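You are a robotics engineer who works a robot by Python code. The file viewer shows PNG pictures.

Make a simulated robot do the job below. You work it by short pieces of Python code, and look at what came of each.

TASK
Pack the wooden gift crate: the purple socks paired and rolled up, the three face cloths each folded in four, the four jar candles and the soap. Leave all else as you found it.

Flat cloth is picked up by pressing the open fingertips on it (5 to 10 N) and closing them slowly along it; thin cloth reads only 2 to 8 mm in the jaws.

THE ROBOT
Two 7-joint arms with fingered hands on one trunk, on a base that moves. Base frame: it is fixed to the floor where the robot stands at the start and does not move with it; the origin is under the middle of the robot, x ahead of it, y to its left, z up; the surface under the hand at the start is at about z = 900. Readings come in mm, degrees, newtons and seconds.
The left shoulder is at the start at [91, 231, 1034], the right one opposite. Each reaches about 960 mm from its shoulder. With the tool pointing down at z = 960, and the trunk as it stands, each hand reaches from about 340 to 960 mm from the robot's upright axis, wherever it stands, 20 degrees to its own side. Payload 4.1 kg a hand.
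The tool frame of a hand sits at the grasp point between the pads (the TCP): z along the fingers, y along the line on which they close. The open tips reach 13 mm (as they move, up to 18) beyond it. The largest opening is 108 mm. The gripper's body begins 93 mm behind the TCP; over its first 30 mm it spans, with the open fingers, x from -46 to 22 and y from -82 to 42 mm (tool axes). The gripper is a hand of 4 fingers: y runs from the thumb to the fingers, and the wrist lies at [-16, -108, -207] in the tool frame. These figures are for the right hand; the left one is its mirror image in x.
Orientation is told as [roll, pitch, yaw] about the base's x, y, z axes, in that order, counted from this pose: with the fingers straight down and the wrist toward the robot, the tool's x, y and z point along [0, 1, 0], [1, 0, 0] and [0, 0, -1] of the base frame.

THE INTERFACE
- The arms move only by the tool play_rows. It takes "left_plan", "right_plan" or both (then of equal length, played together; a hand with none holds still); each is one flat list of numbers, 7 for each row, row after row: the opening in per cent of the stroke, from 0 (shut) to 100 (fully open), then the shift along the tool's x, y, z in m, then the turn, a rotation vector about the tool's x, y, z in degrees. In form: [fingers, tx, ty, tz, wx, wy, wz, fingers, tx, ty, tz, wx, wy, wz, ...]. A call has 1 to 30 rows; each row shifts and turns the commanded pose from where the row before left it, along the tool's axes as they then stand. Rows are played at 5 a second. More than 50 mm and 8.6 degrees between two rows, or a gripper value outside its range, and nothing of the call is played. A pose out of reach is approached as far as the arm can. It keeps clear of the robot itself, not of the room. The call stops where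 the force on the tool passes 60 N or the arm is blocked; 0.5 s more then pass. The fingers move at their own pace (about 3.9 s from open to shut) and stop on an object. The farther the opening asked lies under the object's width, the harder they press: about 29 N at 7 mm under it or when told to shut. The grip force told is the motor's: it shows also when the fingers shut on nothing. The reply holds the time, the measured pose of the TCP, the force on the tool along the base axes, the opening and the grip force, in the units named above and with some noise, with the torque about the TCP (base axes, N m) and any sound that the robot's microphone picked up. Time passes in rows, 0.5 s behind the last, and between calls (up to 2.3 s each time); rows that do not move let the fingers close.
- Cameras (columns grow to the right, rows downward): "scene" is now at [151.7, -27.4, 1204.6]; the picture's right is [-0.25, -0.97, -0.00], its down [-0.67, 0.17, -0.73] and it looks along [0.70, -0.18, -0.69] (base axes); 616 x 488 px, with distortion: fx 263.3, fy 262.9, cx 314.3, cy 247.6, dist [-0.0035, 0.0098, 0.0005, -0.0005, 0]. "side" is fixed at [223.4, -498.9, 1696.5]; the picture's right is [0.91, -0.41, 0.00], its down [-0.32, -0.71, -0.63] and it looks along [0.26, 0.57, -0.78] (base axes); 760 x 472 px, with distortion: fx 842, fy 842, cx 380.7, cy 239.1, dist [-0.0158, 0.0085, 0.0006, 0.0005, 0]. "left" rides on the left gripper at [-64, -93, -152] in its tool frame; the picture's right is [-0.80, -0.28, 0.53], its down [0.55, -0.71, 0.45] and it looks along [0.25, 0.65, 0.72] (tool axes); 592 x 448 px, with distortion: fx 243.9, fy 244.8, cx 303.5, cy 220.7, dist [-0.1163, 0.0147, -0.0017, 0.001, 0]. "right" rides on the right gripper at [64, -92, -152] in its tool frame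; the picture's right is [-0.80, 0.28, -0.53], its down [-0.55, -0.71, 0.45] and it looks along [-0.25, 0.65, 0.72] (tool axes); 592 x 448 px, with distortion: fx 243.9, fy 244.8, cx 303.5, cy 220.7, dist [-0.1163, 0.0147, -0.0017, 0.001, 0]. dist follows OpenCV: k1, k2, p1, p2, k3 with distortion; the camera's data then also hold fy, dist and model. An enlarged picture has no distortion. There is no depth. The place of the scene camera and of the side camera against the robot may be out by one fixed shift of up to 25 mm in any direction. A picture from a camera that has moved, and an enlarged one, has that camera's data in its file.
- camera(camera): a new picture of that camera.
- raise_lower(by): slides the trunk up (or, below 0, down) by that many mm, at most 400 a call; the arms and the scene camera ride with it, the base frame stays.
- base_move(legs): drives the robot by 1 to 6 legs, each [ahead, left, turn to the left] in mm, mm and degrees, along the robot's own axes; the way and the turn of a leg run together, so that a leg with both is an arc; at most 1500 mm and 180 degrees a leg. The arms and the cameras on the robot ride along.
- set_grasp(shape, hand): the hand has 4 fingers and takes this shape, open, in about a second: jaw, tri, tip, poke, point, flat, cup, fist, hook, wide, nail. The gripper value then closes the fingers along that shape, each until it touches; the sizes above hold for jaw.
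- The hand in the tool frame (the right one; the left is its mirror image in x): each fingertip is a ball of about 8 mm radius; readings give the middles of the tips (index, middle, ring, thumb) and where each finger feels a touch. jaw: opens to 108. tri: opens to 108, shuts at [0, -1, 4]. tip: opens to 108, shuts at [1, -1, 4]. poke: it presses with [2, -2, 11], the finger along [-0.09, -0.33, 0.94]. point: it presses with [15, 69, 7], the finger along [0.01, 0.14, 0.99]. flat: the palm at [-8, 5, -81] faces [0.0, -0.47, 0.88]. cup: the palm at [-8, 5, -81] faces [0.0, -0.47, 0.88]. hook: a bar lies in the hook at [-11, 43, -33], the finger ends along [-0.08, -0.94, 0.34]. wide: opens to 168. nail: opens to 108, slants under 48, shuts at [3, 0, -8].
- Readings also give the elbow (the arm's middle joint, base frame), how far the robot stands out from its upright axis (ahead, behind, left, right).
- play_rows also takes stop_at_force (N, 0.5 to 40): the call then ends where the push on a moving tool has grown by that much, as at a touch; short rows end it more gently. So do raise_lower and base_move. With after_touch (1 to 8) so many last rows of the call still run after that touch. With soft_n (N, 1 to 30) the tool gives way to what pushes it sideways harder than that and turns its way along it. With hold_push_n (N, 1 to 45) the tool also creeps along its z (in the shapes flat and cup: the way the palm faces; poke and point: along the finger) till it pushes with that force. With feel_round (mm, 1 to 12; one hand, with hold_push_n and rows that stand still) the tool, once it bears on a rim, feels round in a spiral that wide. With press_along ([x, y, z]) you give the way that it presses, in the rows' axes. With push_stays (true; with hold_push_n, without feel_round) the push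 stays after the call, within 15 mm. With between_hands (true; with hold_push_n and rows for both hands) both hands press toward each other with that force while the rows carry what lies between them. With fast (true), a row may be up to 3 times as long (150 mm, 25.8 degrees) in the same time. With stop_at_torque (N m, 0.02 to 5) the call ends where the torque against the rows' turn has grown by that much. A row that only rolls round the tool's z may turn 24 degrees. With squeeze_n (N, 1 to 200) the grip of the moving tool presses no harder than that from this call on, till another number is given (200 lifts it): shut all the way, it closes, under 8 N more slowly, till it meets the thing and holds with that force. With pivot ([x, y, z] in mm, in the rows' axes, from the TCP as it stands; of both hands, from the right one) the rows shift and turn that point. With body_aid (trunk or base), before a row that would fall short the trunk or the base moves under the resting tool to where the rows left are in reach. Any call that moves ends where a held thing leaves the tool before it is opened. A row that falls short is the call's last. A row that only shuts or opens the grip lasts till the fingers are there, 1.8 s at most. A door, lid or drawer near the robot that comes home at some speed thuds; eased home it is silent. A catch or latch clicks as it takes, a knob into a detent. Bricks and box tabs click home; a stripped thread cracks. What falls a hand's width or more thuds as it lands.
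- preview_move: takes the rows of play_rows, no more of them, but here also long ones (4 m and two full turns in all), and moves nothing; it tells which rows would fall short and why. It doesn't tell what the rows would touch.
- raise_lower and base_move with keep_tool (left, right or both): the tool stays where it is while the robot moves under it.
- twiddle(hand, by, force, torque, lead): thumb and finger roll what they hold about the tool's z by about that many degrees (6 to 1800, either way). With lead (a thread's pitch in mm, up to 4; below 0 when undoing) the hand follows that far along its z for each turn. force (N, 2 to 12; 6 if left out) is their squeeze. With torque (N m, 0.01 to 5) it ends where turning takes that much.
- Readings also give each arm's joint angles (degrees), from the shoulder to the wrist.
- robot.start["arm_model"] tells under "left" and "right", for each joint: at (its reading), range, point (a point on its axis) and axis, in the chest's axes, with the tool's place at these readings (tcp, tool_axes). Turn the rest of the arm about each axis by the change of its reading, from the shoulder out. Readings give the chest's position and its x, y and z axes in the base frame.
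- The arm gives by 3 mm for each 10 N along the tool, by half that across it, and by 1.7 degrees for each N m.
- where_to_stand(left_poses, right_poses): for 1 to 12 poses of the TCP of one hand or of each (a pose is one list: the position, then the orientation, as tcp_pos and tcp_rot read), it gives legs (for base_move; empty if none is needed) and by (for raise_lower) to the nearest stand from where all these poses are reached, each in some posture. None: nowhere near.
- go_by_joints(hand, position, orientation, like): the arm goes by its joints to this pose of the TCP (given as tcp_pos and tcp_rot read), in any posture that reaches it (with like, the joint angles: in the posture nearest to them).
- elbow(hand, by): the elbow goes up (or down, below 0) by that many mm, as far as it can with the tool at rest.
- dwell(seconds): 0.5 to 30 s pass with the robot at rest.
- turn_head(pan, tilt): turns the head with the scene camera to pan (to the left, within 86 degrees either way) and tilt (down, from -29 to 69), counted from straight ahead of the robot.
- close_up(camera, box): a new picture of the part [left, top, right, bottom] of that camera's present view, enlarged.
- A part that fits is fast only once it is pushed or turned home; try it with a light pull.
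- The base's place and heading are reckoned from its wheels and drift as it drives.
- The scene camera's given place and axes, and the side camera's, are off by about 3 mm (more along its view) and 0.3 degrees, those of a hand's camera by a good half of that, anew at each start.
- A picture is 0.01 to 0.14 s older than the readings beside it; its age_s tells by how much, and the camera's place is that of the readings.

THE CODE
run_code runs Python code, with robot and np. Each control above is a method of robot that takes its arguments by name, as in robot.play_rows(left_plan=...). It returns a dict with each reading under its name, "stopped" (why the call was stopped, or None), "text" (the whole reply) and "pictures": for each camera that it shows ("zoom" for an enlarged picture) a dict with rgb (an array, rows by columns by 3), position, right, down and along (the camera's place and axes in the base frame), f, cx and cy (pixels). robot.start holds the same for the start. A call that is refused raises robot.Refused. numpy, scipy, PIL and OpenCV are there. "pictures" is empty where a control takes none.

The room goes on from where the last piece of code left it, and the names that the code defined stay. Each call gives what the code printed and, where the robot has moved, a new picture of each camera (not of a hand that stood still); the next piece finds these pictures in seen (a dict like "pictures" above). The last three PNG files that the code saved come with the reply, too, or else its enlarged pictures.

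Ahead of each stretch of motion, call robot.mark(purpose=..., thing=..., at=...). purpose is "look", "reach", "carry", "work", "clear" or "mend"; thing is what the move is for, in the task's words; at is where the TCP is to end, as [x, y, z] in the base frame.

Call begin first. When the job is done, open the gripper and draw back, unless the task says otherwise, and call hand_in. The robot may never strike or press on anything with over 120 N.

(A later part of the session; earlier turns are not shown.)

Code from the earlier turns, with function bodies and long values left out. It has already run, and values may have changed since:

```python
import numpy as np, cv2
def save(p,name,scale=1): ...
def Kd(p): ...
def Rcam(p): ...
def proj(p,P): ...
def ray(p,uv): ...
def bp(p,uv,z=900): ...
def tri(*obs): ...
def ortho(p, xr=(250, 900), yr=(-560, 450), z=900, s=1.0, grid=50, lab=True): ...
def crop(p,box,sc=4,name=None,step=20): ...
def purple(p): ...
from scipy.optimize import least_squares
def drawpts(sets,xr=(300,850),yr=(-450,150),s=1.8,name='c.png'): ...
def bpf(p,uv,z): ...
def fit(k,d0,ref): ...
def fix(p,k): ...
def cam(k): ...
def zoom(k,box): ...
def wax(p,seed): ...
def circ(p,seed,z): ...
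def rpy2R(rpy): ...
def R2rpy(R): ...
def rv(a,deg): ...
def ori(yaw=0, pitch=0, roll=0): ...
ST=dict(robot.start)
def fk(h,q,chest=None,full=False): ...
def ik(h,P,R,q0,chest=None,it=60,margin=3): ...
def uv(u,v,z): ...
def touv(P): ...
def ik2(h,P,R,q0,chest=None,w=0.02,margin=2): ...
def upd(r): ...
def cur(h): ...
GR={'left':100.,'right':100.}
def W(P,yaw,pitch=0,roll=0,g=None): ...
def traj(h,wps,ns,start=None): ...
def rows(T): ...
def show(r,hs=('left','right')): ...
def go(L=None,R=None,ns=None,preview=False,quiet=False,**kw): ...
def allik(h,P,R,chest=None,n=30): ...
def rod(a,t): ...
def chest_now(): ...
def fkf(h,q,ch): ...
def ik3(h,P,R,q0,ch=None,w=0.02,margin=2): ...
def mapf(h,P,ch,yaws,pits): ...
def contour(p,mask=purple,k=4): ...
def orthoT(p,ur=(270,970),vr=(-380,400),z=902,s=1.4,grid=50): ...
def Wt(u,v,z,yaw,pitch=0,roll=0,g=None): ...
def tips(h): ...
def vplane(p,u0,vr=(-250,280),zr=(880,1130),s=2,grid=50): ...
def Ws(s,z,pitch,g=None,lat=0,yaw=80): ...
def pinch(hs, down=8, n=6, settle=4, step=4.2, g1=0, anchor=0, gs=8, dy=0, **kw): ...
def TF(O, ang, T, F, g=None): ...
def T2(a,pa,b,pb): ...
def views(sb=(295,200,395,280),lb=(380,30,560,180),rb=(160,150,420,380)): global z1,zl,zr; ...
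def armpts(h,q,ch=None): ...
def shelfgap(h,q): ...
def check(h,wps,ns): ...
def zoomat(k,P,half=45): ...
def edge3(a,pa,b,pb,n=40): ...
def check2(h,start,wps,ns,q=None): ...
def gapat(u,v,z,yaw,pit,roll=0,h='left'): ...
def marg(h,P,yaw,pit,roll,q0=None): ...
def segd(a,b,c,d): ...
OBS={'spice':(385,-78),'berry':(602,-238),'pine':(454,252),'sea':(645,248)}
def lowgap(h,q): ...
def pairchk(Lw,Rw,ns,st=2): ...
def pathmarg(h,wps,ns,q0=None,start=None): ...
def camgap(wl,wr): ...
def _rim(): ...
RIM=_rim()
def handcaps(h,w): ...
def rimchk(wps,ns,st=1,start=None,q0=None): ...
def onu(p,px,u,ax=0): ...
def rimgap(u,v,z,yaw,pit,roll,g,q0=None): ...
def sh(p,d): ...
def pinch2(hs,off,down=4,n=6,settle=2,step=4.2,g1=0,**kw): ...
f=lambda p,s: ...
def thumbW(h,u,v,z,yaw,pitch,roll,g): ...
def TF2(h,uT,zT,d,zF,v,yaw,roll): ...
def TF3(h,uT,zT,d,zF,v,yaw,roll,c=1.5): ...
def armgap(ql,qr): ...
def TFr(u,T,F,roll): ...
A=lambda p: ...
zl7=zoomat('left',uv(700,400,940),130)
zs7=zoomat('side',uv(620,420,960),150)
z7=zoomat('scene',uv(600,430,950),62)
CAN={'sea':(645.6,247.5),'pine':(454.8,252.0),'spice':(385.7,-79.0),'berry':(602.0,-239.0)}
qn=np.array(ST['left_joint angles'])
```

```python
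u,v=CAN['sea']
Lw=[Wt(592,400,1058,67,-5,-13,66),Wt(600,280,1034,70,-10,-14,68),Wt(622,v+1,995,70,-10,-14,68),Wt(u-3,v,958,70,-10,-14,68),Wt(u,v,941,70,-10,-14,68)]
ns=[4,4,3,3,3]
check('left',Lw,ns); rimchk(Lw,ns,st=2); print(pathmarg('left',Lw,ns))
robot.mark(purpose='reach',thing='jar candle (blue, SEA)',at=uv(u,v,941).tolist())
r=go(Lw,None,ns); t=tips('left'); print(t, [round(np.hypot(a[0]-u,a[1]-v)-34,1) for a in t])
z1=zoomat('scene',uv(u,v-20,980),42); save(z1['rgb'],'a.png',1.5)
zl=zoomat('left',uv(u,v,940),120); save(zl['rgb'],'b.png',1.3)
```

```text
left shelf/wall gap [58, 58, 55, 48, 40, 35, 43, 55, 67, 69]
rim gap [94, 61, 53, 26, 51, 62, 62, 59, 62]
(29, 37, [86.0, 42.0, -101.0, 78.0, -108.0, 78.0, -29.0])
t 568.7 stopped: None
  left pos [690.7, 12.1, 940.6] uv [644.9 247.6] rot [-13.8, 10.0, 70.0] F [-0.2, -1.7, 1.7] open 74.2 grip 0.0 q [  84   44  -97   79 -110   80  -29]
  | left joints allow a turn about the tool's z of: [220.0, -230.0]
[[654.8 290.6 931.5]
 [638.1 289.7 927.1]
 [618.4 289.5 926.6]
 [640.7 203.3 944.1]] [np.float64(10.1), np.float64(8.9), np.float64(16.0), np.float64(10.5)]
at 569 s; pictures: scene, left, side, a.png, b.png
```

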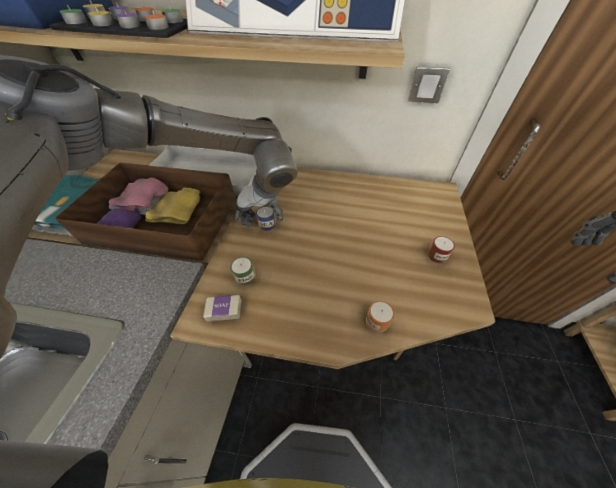

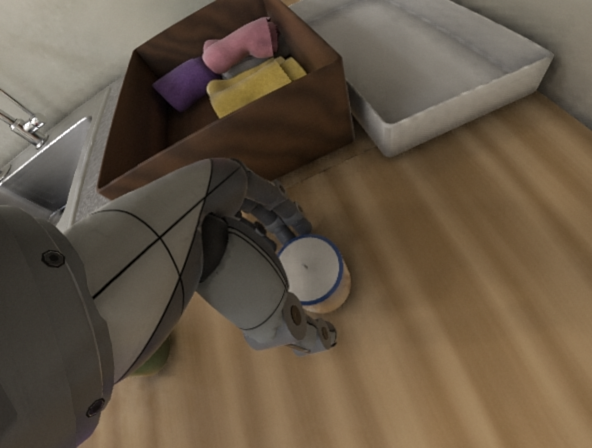

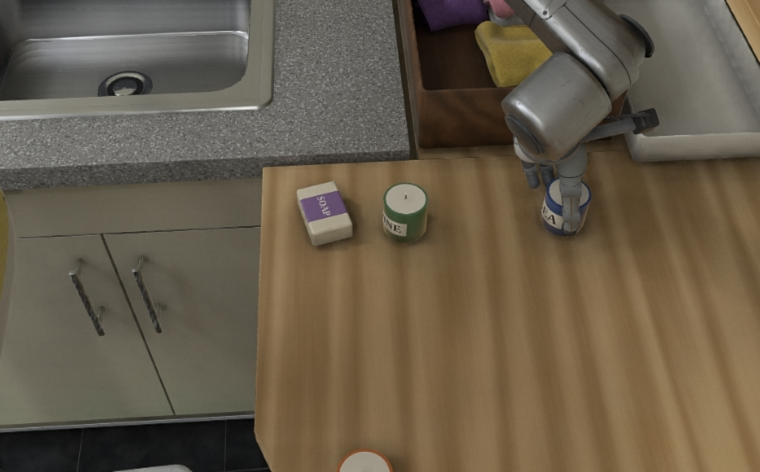

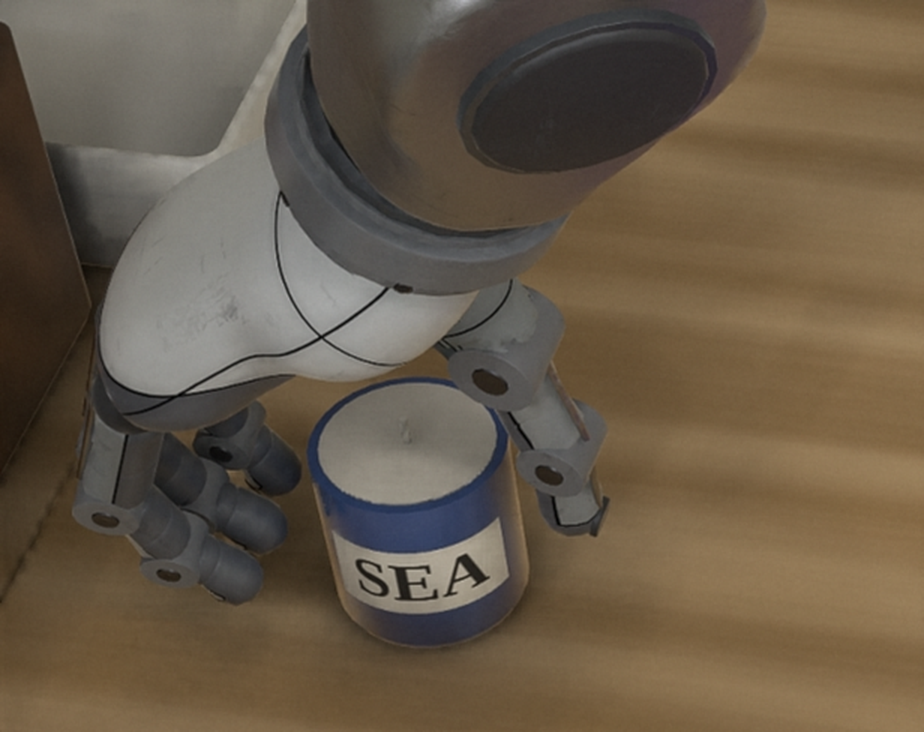

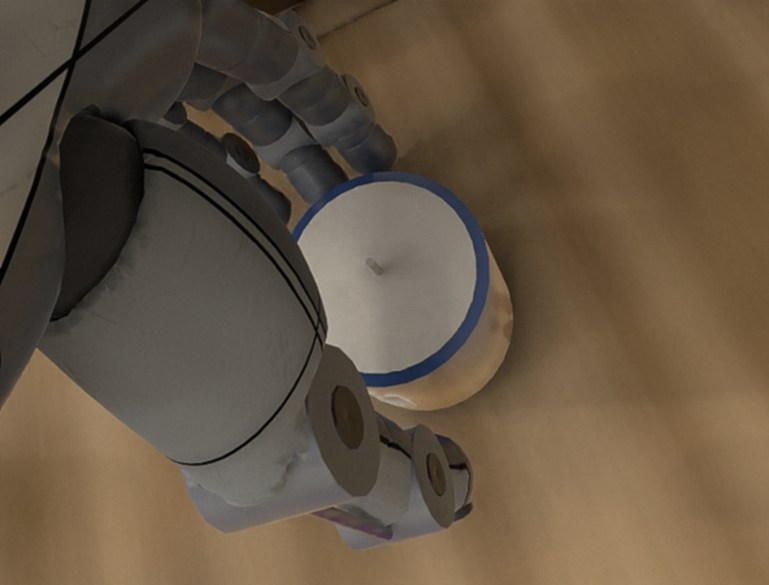

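```python
for nm,px,uu in (('tip',(608,505),641),('IP',(606,432),640),('MCP',(563,325),640),('MCP near',(545,385),624),('base',(515,283),625)):
    P_=onu(z1,f(px,1.5),uu); print(nm,P_,'rel v',P_[1]-247.6,'rel z',P_[2]-940.6)
pp=[[g,0,0,0,0,0,0] for g in (62,56,50,44,38,36,36)]
r=upd(robot.play_rows(left_plan=np.array(pp,float).ravel().tolist(),squeeze_n=18)); GR['left']=36.; show(r,('left',))
t=tips('left'); print(t,r.get('left_touch'))
def fitc(t):
    q=least_squares(lambda q:np.hypot(t[:,0]-q[0],t[:,1]-q[1])-34,t[[0,1,3],:2].mean(0),loss='cauchy'); return q.x.round(1),(np.hypot(t[:,0]-q.x[0],t[:,1]-q.x[1])-34).round(1)
print(fitc(t))
z1=zoomat('scene',uv(u,v,940),28); save(z1['rgb'],'a.png',1.3)
```

```text
tip [641. 194. 942.] rel v -53.599999999999994 rel z 1.3999999999999773
IP [640. 192. 969.] rel v -55.599999999999994 rel z 28.399999999999977
MCP [ 640.  200. 1003.] rel v -47.599999999999994 rel z 62.39999999999998
MCP near [624. 201. 997.] rel v -46.599999999999994 rel z 56.39999999999998
base [ 625.  205. 1027.] rel v -42.599999999999994 rel z 86.39999999999998
t 571.8 stopped: None
  left pos [690.6, 11.9, 941.0] uv [644.9 247.4] rot [-13.8, 9.9, 70.0] F [-0.6, -2.6, 2.9] open 45.0 grip 17.9 q [  84   44  -97   79 -110   80  -29]
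  | left_mean force: [-0.35, -1.9, 1.97] | left_touch: [[-7.9, 27.3, 5.3], [8.1, 27.6, 5.5], -, [0.9, -23.9, 2.1]] | right_mean force: [-0.39, 1.45, -3.07] | left joints allow a turn about the tool's z of: [220.0, -230.0]
[[654.9 278.9 934.1]
 [635.8 277.3 929.3]
 [617.6 272.4 930.2]
 [643.2 217.8 942.4]] [[-7.9, 27.3, 5.3], [8.1, 27.6, 5.5], None, [0.9, -23.9, 2.1]]
(array([641.1, 247.8]), array([-0. , -4.1,  0. , -3.9]))
at 572 s; pictures: scene, left, side, a.png
```

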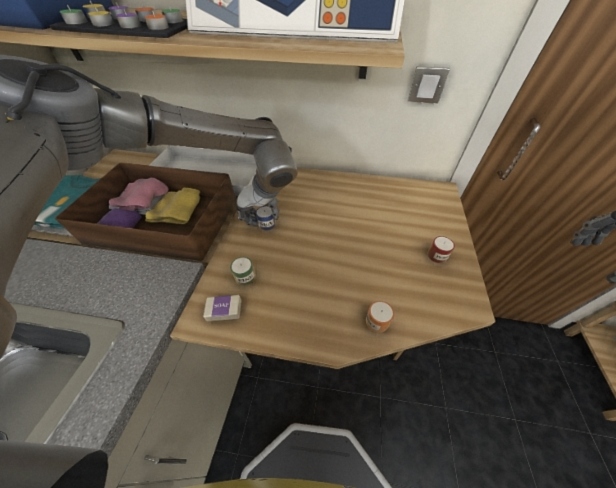

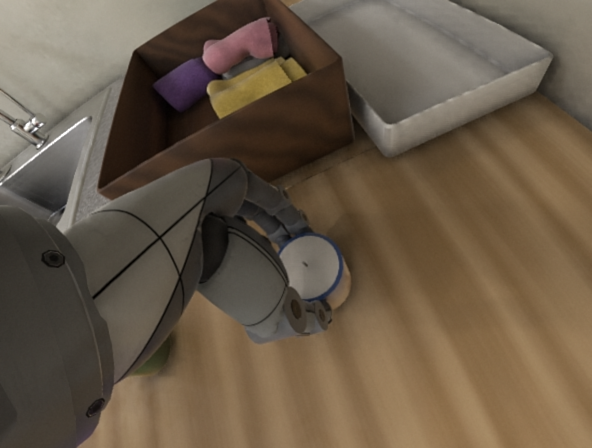

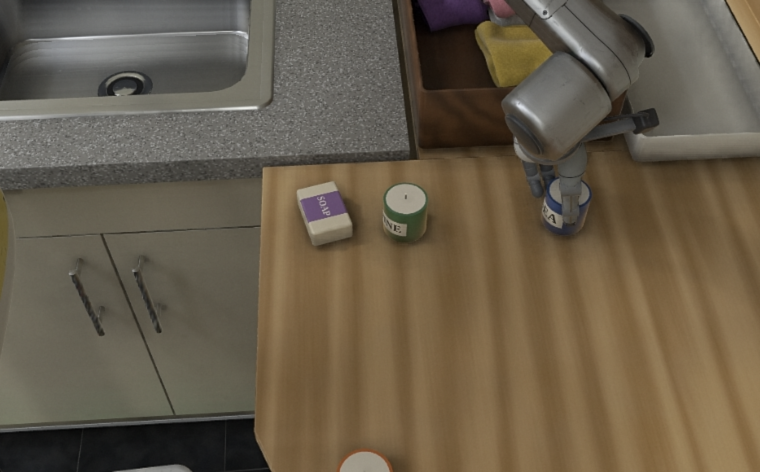

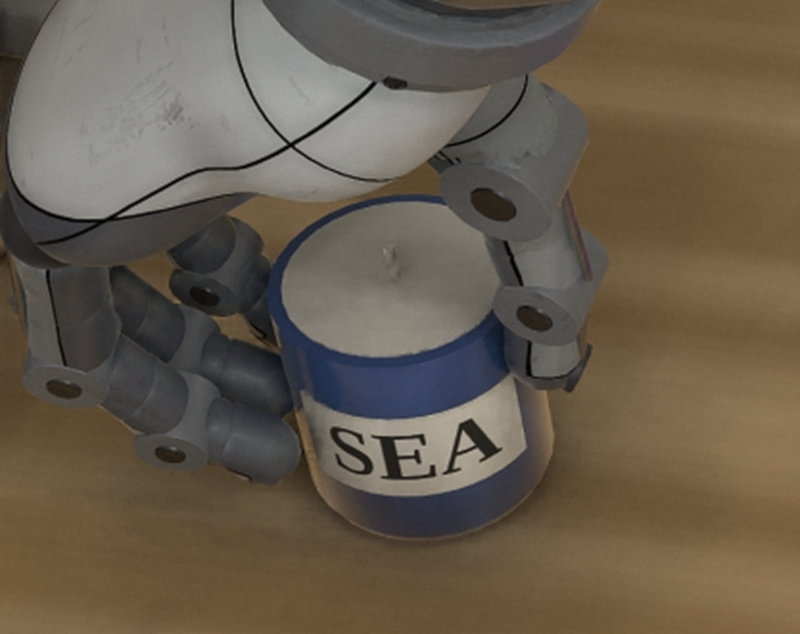

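```python
def canchk(wps,ns,hz=41,rad=26,st=2):
    T=traj('left',wps,ns); out=[]; Rm_=touv(RIM)
    for w in T[::st]:
        c=touv(w[:3]); d=np.hypot(np.maximum(np.hypot(Rm_[:,0]-c[0],Rm_[:,1]-c[1])-rad,0),np.maximum(c[2]-hz-1000,0)); out.append(int(d.min()))
    print('load-rim gap',out)
Lw=[Wt(636,249,972,70,-10,-14),Wt(600,285,1042,70,-10,-14),Wt(592,390,1062,70,-10,-14),Wt(612,452,1028,70,-10,-14),Wt(652,451,985,70,-10,-14),Wt(696,448,963,70,-10,-14),Wt(707,448,955,70,-10,-14)]
ns=[3,4,5,4,3,3,2]
check('left',Lw,ns); rimchk(Lw,ns,st=2); canchk(Lw,ns); print(pathmarg('left',Lw,ns)); go(Lw,None,ns,preview=True)
zl=zoomat('left',uv(u,v,952),70); c_=proj(zl,uv(u+10,v-8,952))[0]; save(zl['rgb'],'a.png',1)
pw=zoomat('scene',uv(u,v,952),20); save(pw['rgb'],'b.png',1)
```

```text
left shelf/wall gap [69, 56, 38, 33, 43, 50, 55, 53, 46, 36, 33, 35, 41, 41]
rim gap [71, 69, 67, 69, 54, 36, 49, 44, 40, 29, 16, 5, 1]
load-rim gap [108, 108, 103, 84, 54, 19, 21, 21, 44, 44, 42, 24, 13]
(30, 48, [80.0, 54.0, -97.0, 59.0, -106.0, 67.0, -58.0])
left max step 25.0 max turn 0.1
every row is in reach
left fingertips at the last pose, as now bent (base frame): [[838.0, 205.0, 947.0], [820.0, 211.0, 942.0], [801.0, 212.0, 943.0], [806.0, 151.0, 956.0]]
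at 572 s; pictures: scene, side, a.png, b.png
```

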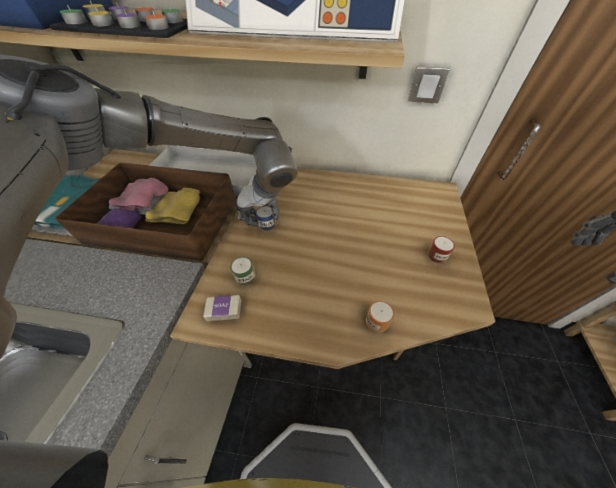

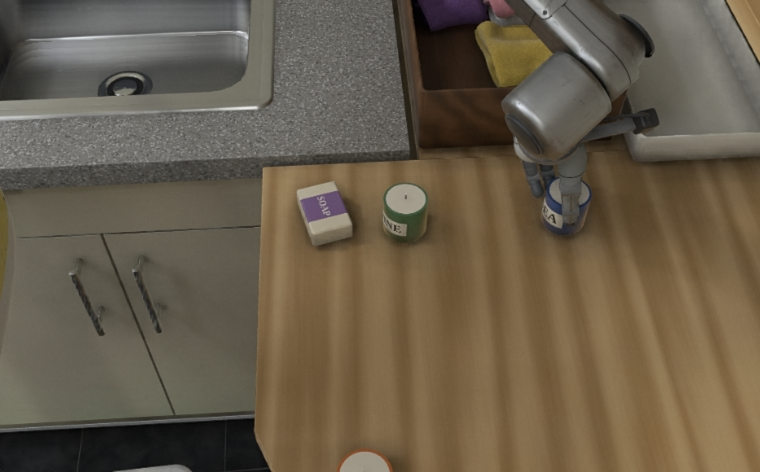

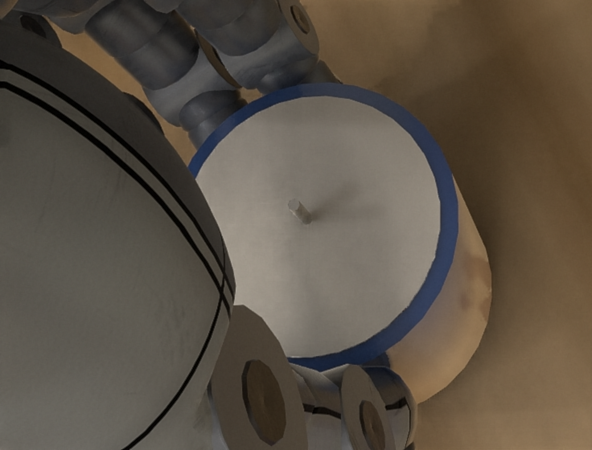

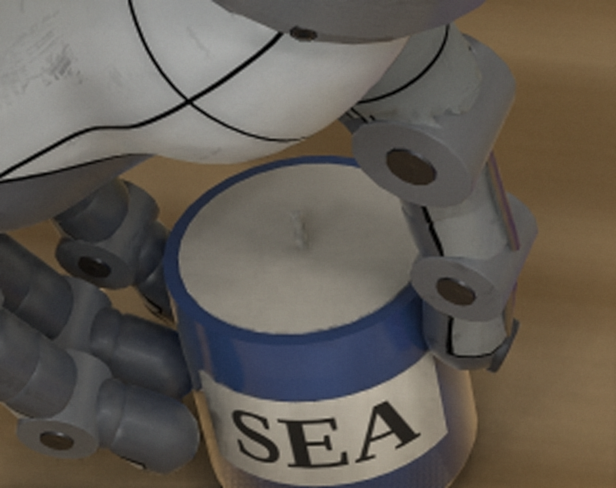

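```python
print(T2(zl,(306,220),pw,(302,245)))
robot.mark(purpose='carry',thing='jar candle (blue, SEA)',at=uv(707,448,947).tolist())
r=go(Lw,None,ns)
if not r['stopped']:
    r=go([Wt(707,448,941,70,-10,-14)],None,[5],stop_at_force=6)
print(tips('left'),r.get('left_touch'))
zl=zoomat('left',uv(707,448,940),150); save(zl['rgb'],'a.png',1.4)
zs=zoomat('side',uv(700,448,980),90); save(zs['rgb'],'b.png',1.2)
```

```text
([646.9, 248.2, 952.0], [1.3, 1.3])
t 577.2 stopped: None
  left pos [818.1, 179.7, 953.9] uv [707.3 448.7] rot [-14.1, 10.0, 69.9] F [-0.8, 0.2, -0.8] open 44.8 grip 18.3 q [  79   55  -96   60 -106   67  -57]
  | left_touch: [[-8.1, 26.7, 5.2], [8.6, 27.5, 4.6], -, [0.7, -23.7, 1.6]] | left joints allow a turn about the tool's z of: [160.0, -50.0]
t 578.9 stopped: stopped in row 5 (left hand): the force on the tool changed by as much as was asked; the commanded pose now lies on the row's line, as far along as the tool got
  left pos [818.1, 179.4, 945.0] uv [707.4 448.4] rot [-14.2, 9.9, 69.9] F [0.6, -0.3, 1.2] open 44.1 grip 17.9 q [  79   54  -96   59 -107   66  -57]
  | left_touch: [[-7.5, 26.9, 4.7], [7.9, 26.8, 5.4], -, [1.3, -24.0, 2.1]] | left joints allow a turn about the tool's z of: [160.0, -50.0] | stopped in row 5 (left hand): the force on the tool changed by as much as was asked; the commanded pose now lies on the row's line, as far along as the tool got
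[[717.5 479.9 938.2]
 [698.5 478.3 933.3]
 [679.9 471.3 933.8]
 [706.3 418.7 946.9]] [[-7.5, 26.9, 4.7], [7.9, 26.8, 5.4], None, [1.3, -24.0, 2.1]]
at 579 s; pictures: scene, left, side, a.png, b.png
```

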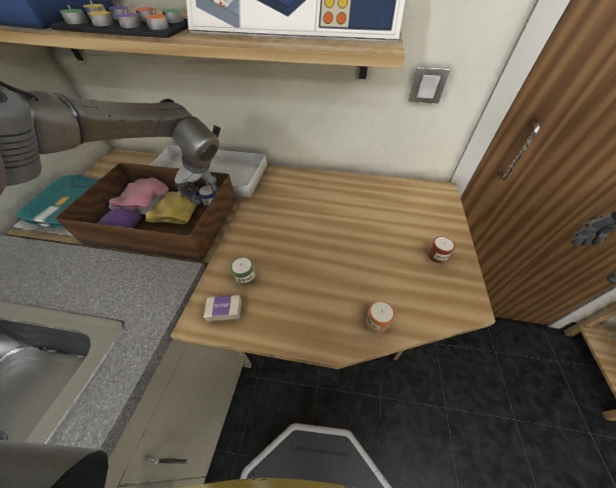

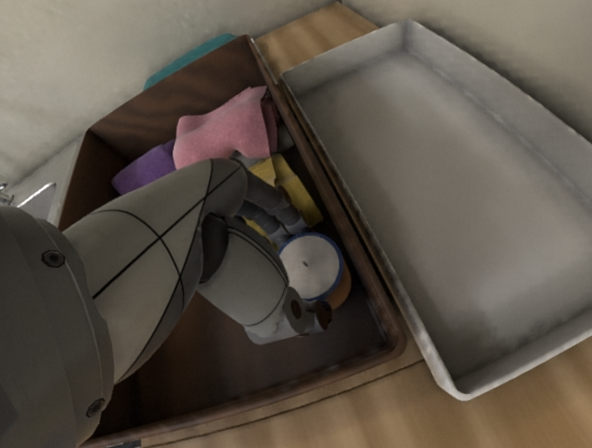

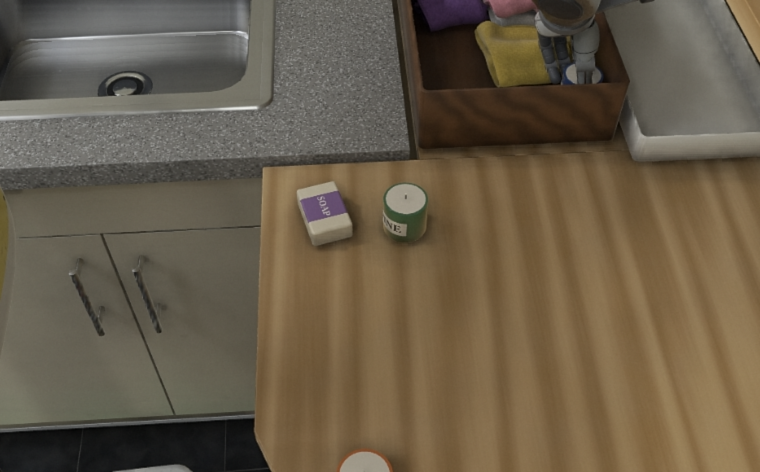

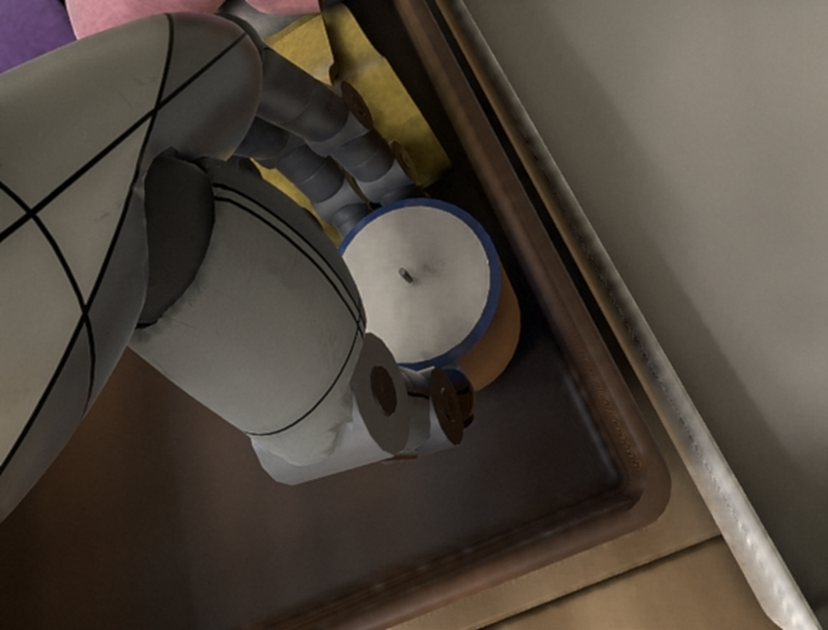

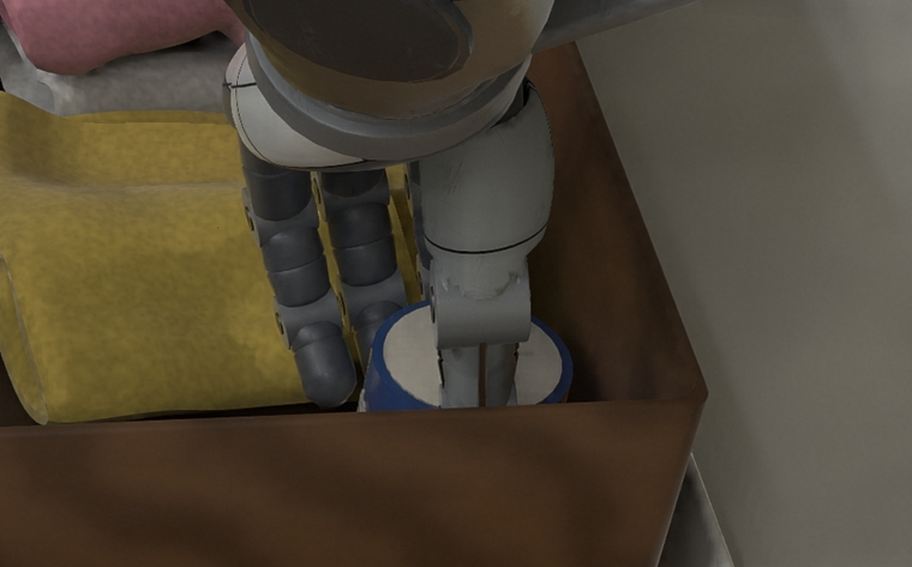

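```python
def opento(g,n=4):
    pp=[[a,0,0,0,0,0,0] for a in np.linspace(44,g,n)]
    rr=upd(robot.play_rows(left_plan=np.array(pp,float).ravel().tolist())); GR['left']=float(g); return rr
robot.mark(purpose='clear',thing='jar candle (blue, SEA)',at=uv(600,445,1040).tolist())
r=opento(57); show(r,('left',))
u,v=CAN['pine']
Lw=[Wt(690,448,963,70,-10,-14,57),Wt(645,451,993,70,-10,-14,58),Wt(598,445,1042,70,-10,-14,62)]
Lw2=[Wt(548,375,1056,70,-10,-14,66),Wt(478,280,1025,70,-10,-14,68),Wt(u,v+1,980,70,-10,-14,68),Wt(u-0.7,v,941,70,-10,-14,68)]
ns=[3,3,3]; ns2=[3,4,3,4]
check('left',Lw+Lw2,ns+ns2); rimchk(Lw+Lw2,ns+ns2,st=2); print(pathmarg('left',Lw+Lw2,ns+ns2)); go(Lw+Lw2,None,ns+ns2,preview=True)
zl=zoomat('left',uv(707,448,940),150); save(zl['rgb'],'a.png',1.2); print(tips('left'))
```

```text
t 580.6 stopped: None
  left pos [818.1, 179.5, 944.7] uv [707.4 448.5] rot [-14.1, 10.0, 69.9] F [1.1, -0.4, 0.5] open 60.3 grip 0.0 q [  78   54  -96   59 -107   66  -57]
  | left_mean force: [0.87, -0.33, 0.76] | right_mean force: [0.29, 2.33, -1.17] | left joints allow a turn about the tool's z of: [160.0, -50.0]
left shelf/wall gap [51, 43, 33, 34, 43, 69, 92, 123, 152, 177, 191, 202, 204]
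rim gap [-5, -2, 9, 17, 31, 42, 42, 25, 48, 62, 62, 64]
(24, 27, [87.0, 52.0, -106.0, 117.0, -114.0, 84.0, 1.0])
left max step 34.4 max turn 0.1
every row is in reach
left fingertips at the last pose, as now bent (base frame): [[533.0, 112.0, 932.0], [517.0, 118.0, 929.0], [500.0, 125.0, 928.0], [496.0, 46.0, 945.0]]
[[716.7 485.4 934.9]
 [698.6 484.1 931.7]
 [680.8 486.1 931.9]
 [704.2 410.2 947.3]]
at 581 s; pictures: scene, left, side, a.png
```

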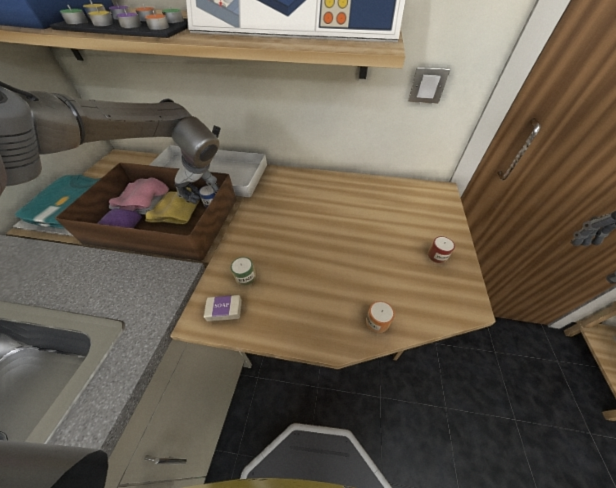

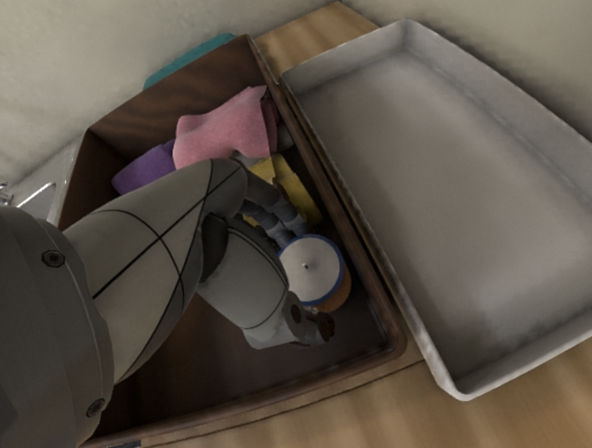

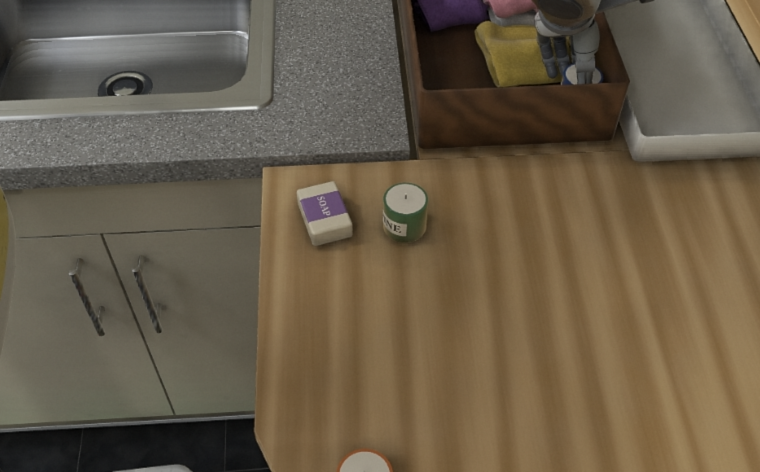

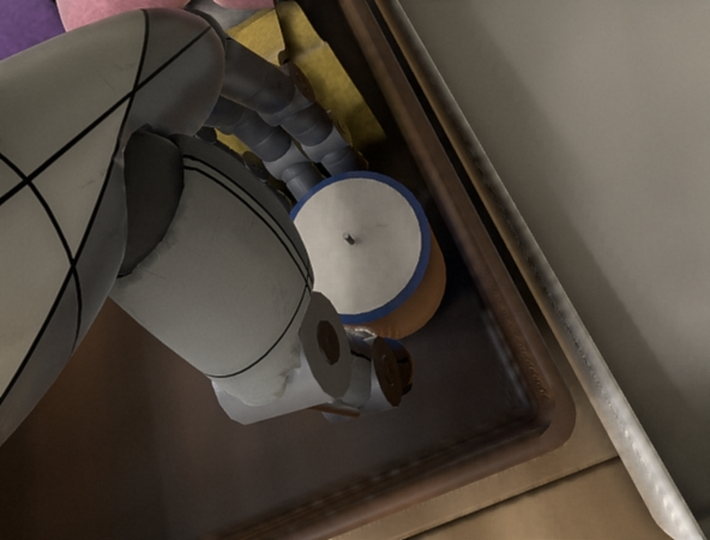

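```python
Lw[0]=Wt(690,450,964,70,-10,-14,59)
robot.mark(purpose='reach',thing='jar candle (green, PINE)',at=uv(u,v,941).tolist())
r=go(Lw+Lw2,None,ns+ns2); t=tips('left'); print(t, [round(np.hypot(a[0]-u,a[1]-v)-34,1) for a in t])
z1=zoomat('scene',uv(660,470,940),55); save(z1['rgb'],'a.png',1.4)
zl=zoomat('left',uv(u,v,952),90); save(zl['rgb'],'b.png',1)
```

```text
t 585.6 stopped: None
  left pos [512.7, 80.7, 941.8] uv [454.2 251.2] rot [-13.8, 10.2, 70.0] F [0.6, -0.8, 1.8] open 74.2 grip 0.1 q [  82   54 -100  118 -116   88   -1]
  | left joints allow a turn about the tool's z of: [70.0, -350.0]
[[463.9 293.7 931.3]
 [445.6 293.  928.1]
 [427.  293.3 927.2]
 [449.5 207.2 946.2]] [np.float64(8.7), np.float64(8.0), np.float64(15.8), np.float64(11.1)]
at 586 s; pictures: scene, left, side, a.png, b.png
```

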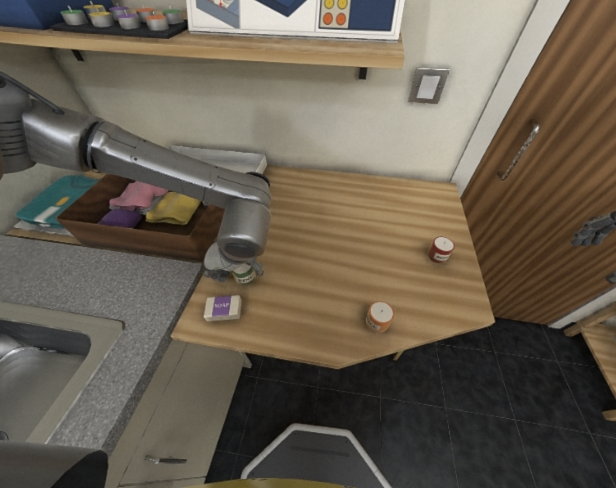

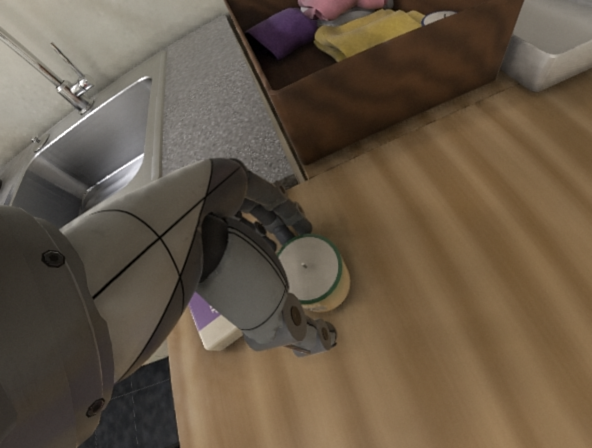

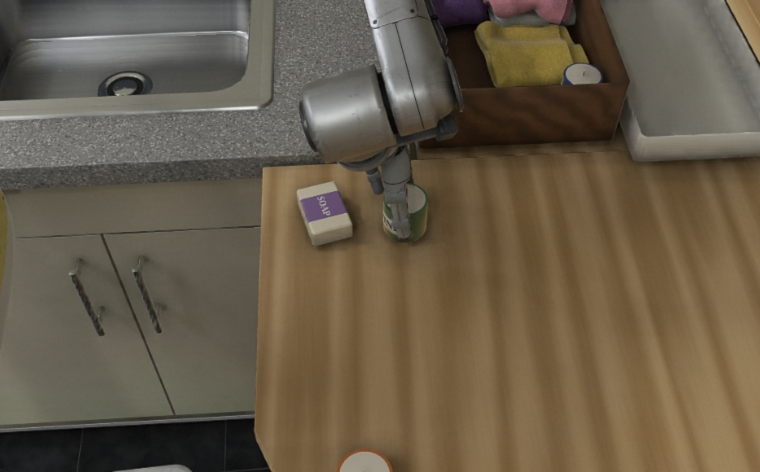

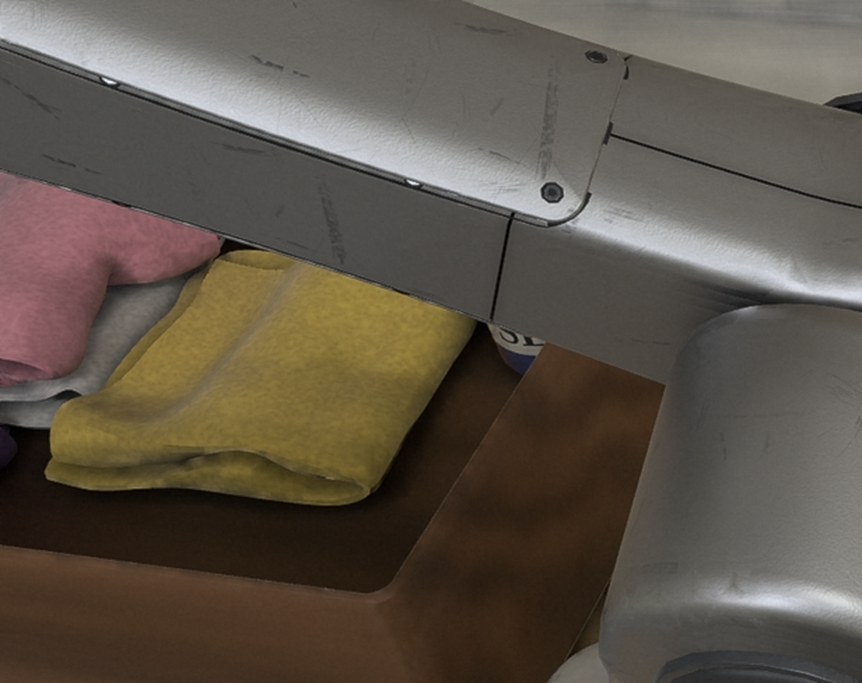

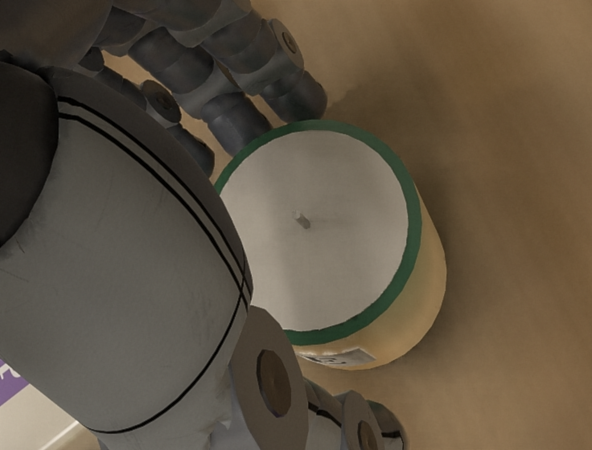

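```python
def closeon():
    pp=[[g,0,0,0,0,0,0] for g in (62,56,50,44,38,36)]
    rr=upd(robot.play_rows(left_plan=np.array(pp,float).ravel().tolist(),squeeze_n=18)); GR['left']=36.; show(rr,('left',)); return rr
r=closeon()
zs=zoomat('side',uv(709,449,957),45); save(zs['rgb'],'a.png',1)
zl=zoomat('left',uv(u,v,952),70); save(zl['rgb'],'b.png',1)
print(proj(zs,uv(709,449,956)))
```

```text
t 588.3 stopped: None
  left pos [512.5, 80.6, 942.1] uv [454. 251.] rot [-13.8, 10.2, 70.0] F [0.4, -1.4, 2.2] open 46.6 grip 18.3 q [  82   54 -100  118 -116   89   -1]
  | left_mean force: [0.5, -0.98, 2.09] | left_touch: [[-8.0, 28.0, 4.9], [8.0, 27.6, 4.8], -, [0.6, -23.2, 1.9]] | right_mean force: [-0.84, 2.02, -1.25] | left joints allow a turn about the tool's z of: [70.0, -350.0]
[[381.2 245.7]]
at 588 s; pictures: scene, left, side, a.png, b.png
```

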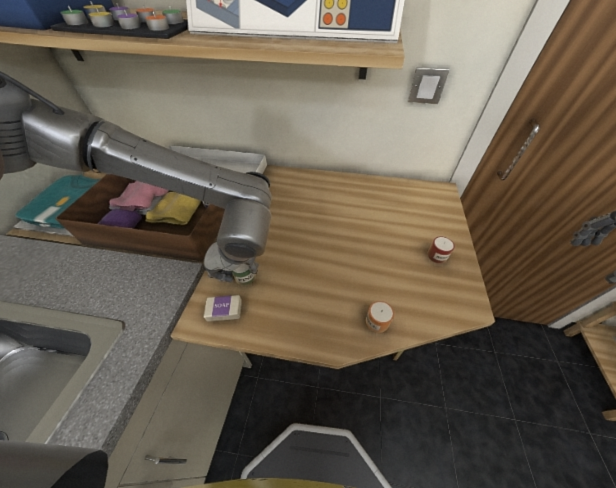

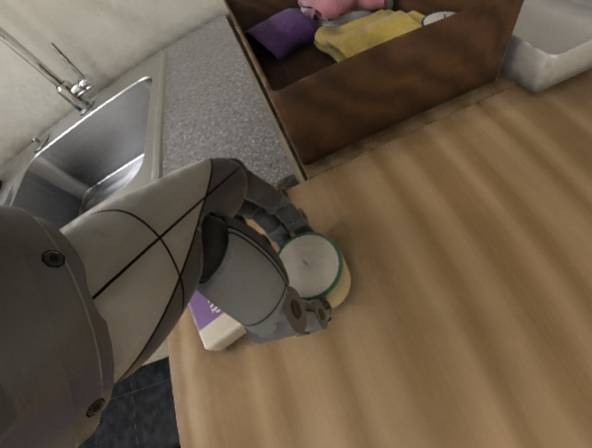

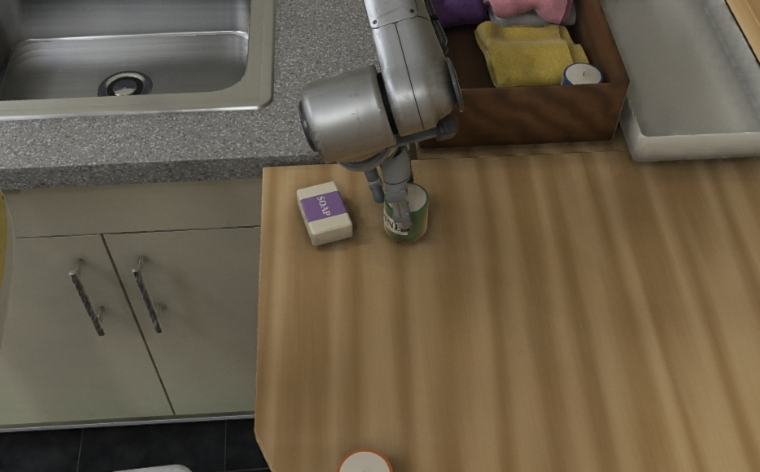

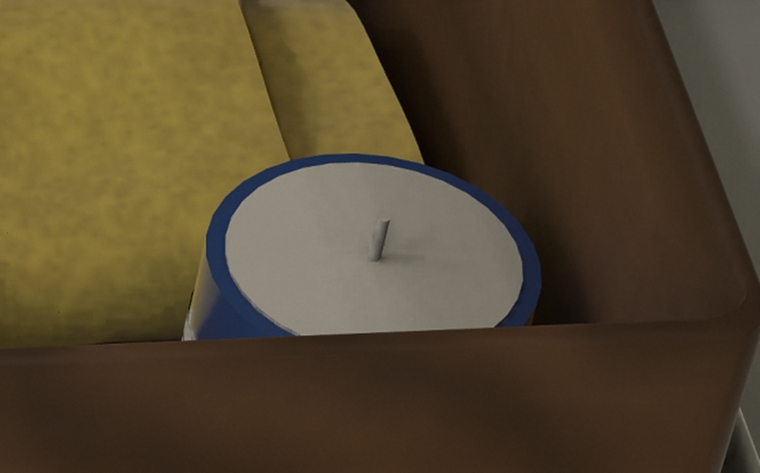

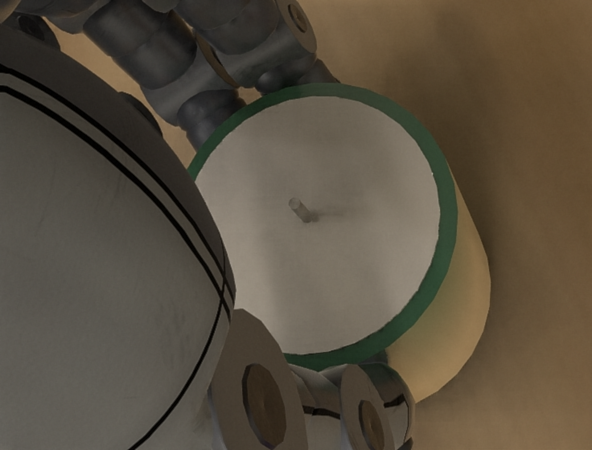

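```python
Lw=[Wt(457,254,982,70,-10,-14),Wt(492,292,1045,70,-10,-14),Wt(555,388,1063,70,-10,-14),Wt(600,452,1028,70,-10,-14),Wt(636,450,980,70,-10,-14),Wt(650,448,955,70,-10,-14)]
ns=[3,4,4,4,3,3]
check('left',Lw,ns); rimchk(Lw,ns,st=2); canchk(Lw,ns)
robot.mark(purpose='carry',thing='jar candle (green, PINE)',at=uv(652,448,946).tolist())
r=go(Lw,None,ns)
if not r['stopped']:
    r=go([Wt(651.5,448,941,70,-10,-14)],None,[5],stop_at_force=6)
zl=zoomat('left',uv(660,448,945),150); save(zl['rgb'],'a.png',1.4)
```

```text
left shelf/wall gap [202, 191, 173, 148, 125, 99, 79, 63, 49, 48, 57, 59]
rim gap [74, 70, 71, 69, 50, 39, 50, 42, 34, 19, 3]
load-rim gap [109, 107, 100, 77, 46, 20, 18, 35, 45, 42, 40]
t 593.0 stopped: None
  left pos [763.8, 199.4, 955.0] uv [649.5 448.6] rot [-14.2, 10.1, 69.9] F [-1.2, -0.7, 0.1] open 46.1 grip 17.9 q [  80   62  -98   76 -110   68  -48]
  | left_touch: [[-8.1, 28.5, 4.9], [6.8, 27.8, 4.5], -, [0.8, -23.7, 2.0]] | left joints allow a turn about the tool's z of: [210.0, -100.0]
t 594.7 stopped: stopped in row 5 (left hand): the force on the tool changed by as much as was asked; the commanded pose now lies on the row's line, as far along as the tool got
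  left pos [765.0, 198.9, 945.7] uv [650.8 448.6] rot [-14.3, 9.8, 70.0] F [-0.2, -0.6, 0.9] open 46.3 grip 18.6 q [  79   62  -98   75 -110   68  -48]
  | left_touch: [[-7.8, 27.6, 5.0], [7.0, 27.8, 4.9], -, [0.8, -23.9, 1.7]] | left joints allow a turn about the tool's z of: [210.0, -100.0] | stopped in row 5 (left hand): the force on the tool changed by as much as was asked; the commanded pose now lies on the row's line, as far along as the tool got
at 595 s; pictures: scene, left, side, a.png
```

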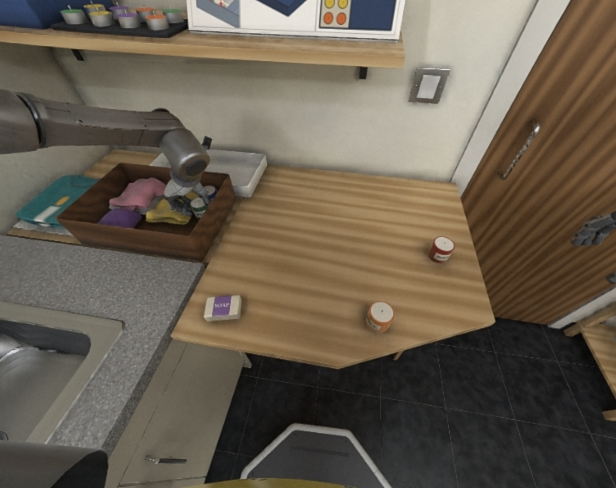

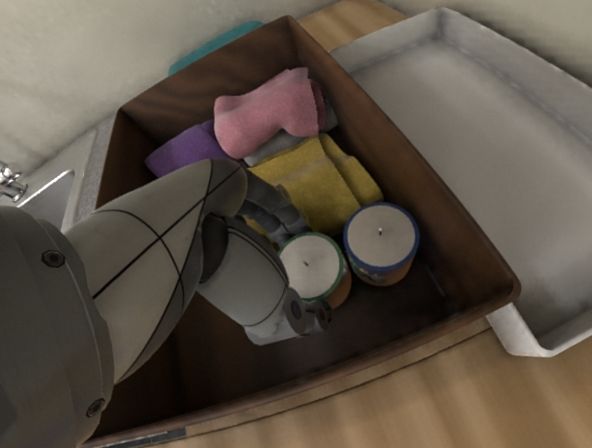

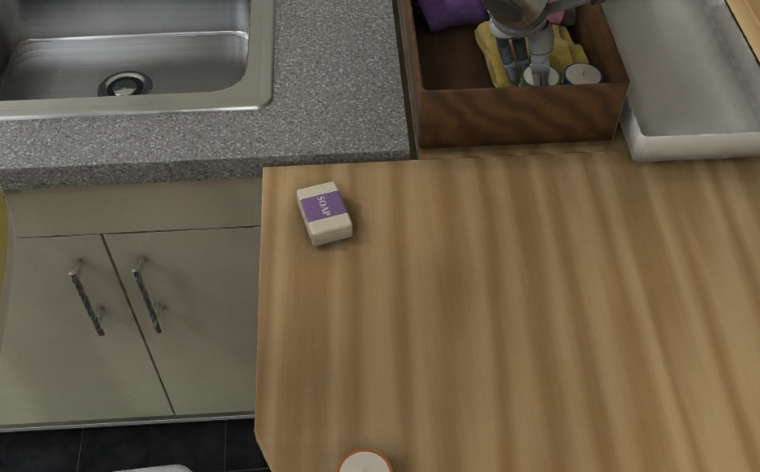

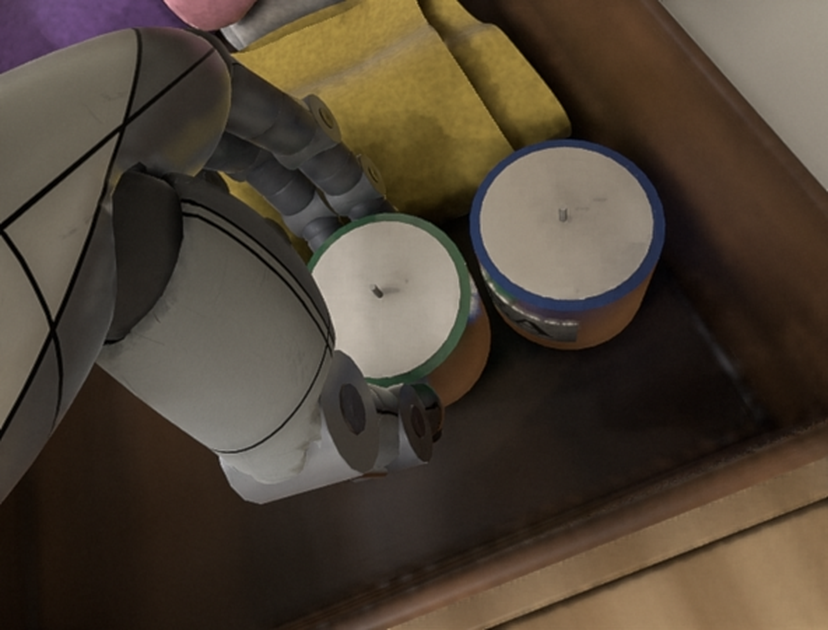

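```python
robot.mark(purpose='clear',thing='jar candle (green, PINE)',at=uv(600,448,1010).tolist())
r=opento(58)
u,v=CAN['spice']
for yw in (70,50):
    Lw=[Wt(640,450,968,70,-10,-14,59),Wt(605,448,1012,70,-10,-13,60),Wt(565,390,1056,68,-10,-10,64),Wt(475,170,1038,(yw+68)/2,-10,-6,68),Wt(394,-55,1003,yw,-10,-4,68),Wt(u-0.5,v,974,yw,-10,-4,68),Wt(u-0.5,v,941,yw,-10,-4,68)]
    ns=[3,3,3,7,7,3,3]
    print(yw,pathmarg('left',Lw,ns)); go(Lw,None,ns,preview=True)
check('left',Lw,ns); rimchk(Lw,ns,st=2); pairchk(Lw,None,ns,7)
```

```text
70 (24, 25, [102.0, 3.0, -106.0, 87.0, -80.0, 82.0, 8.0])
left max step 41.4 max turn 1.6
every row is in reach
left fingertips at the last pose, as now bent (base frame): [[358.0, -175.0, 929.0], [341.0, -169.0, 928.0], [323.0, -162.0, 931.0], [319.0, -242.0, 943.0]]
50 (26, 26, [103.0, 3.0, -105.0, 92.0, -89.0, 81.0, -5.0])
left max step 41.4 max turn 1.8
every row is in reach
left fingertips at the last pose, as now bent (base frame): [[367.0, -184.0, 930.0], [354.0, -172.0, 928.0], [339.0, -160.0, 931.0], [308.0, -234.0, 943.0]]
left shelf/wall gap [67, 59, 51, 52, 61, 77, 93, 112, 135, 162, 192, 194, 197, 198, 198, 198]
rim gap [-6, 0, 14, 19, 42, 39, 40, 93, 152, 219, 294, 353, 367, 367, 359]
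0 arms 326 | shelf 67 433 | low ('table', 125) ('table', 232)
7 arms 326 | shelf 56 433 | low ('sea', 202) ('table', 232)
14 arms 325 | shelf 112 433 | low ('pine', 168) ('table', 232)
21 arms 189 | shelf 188 433 | low ('spice', 139) ('table', 232)
28 arms 168 | shelf 193 433 | low ('spice', 70) ('table', 232)
29 arms 171 | shelf 194 433 | low ('spice', 64) ('table', 232)
at 596 s; pictures: scene, left, side
```

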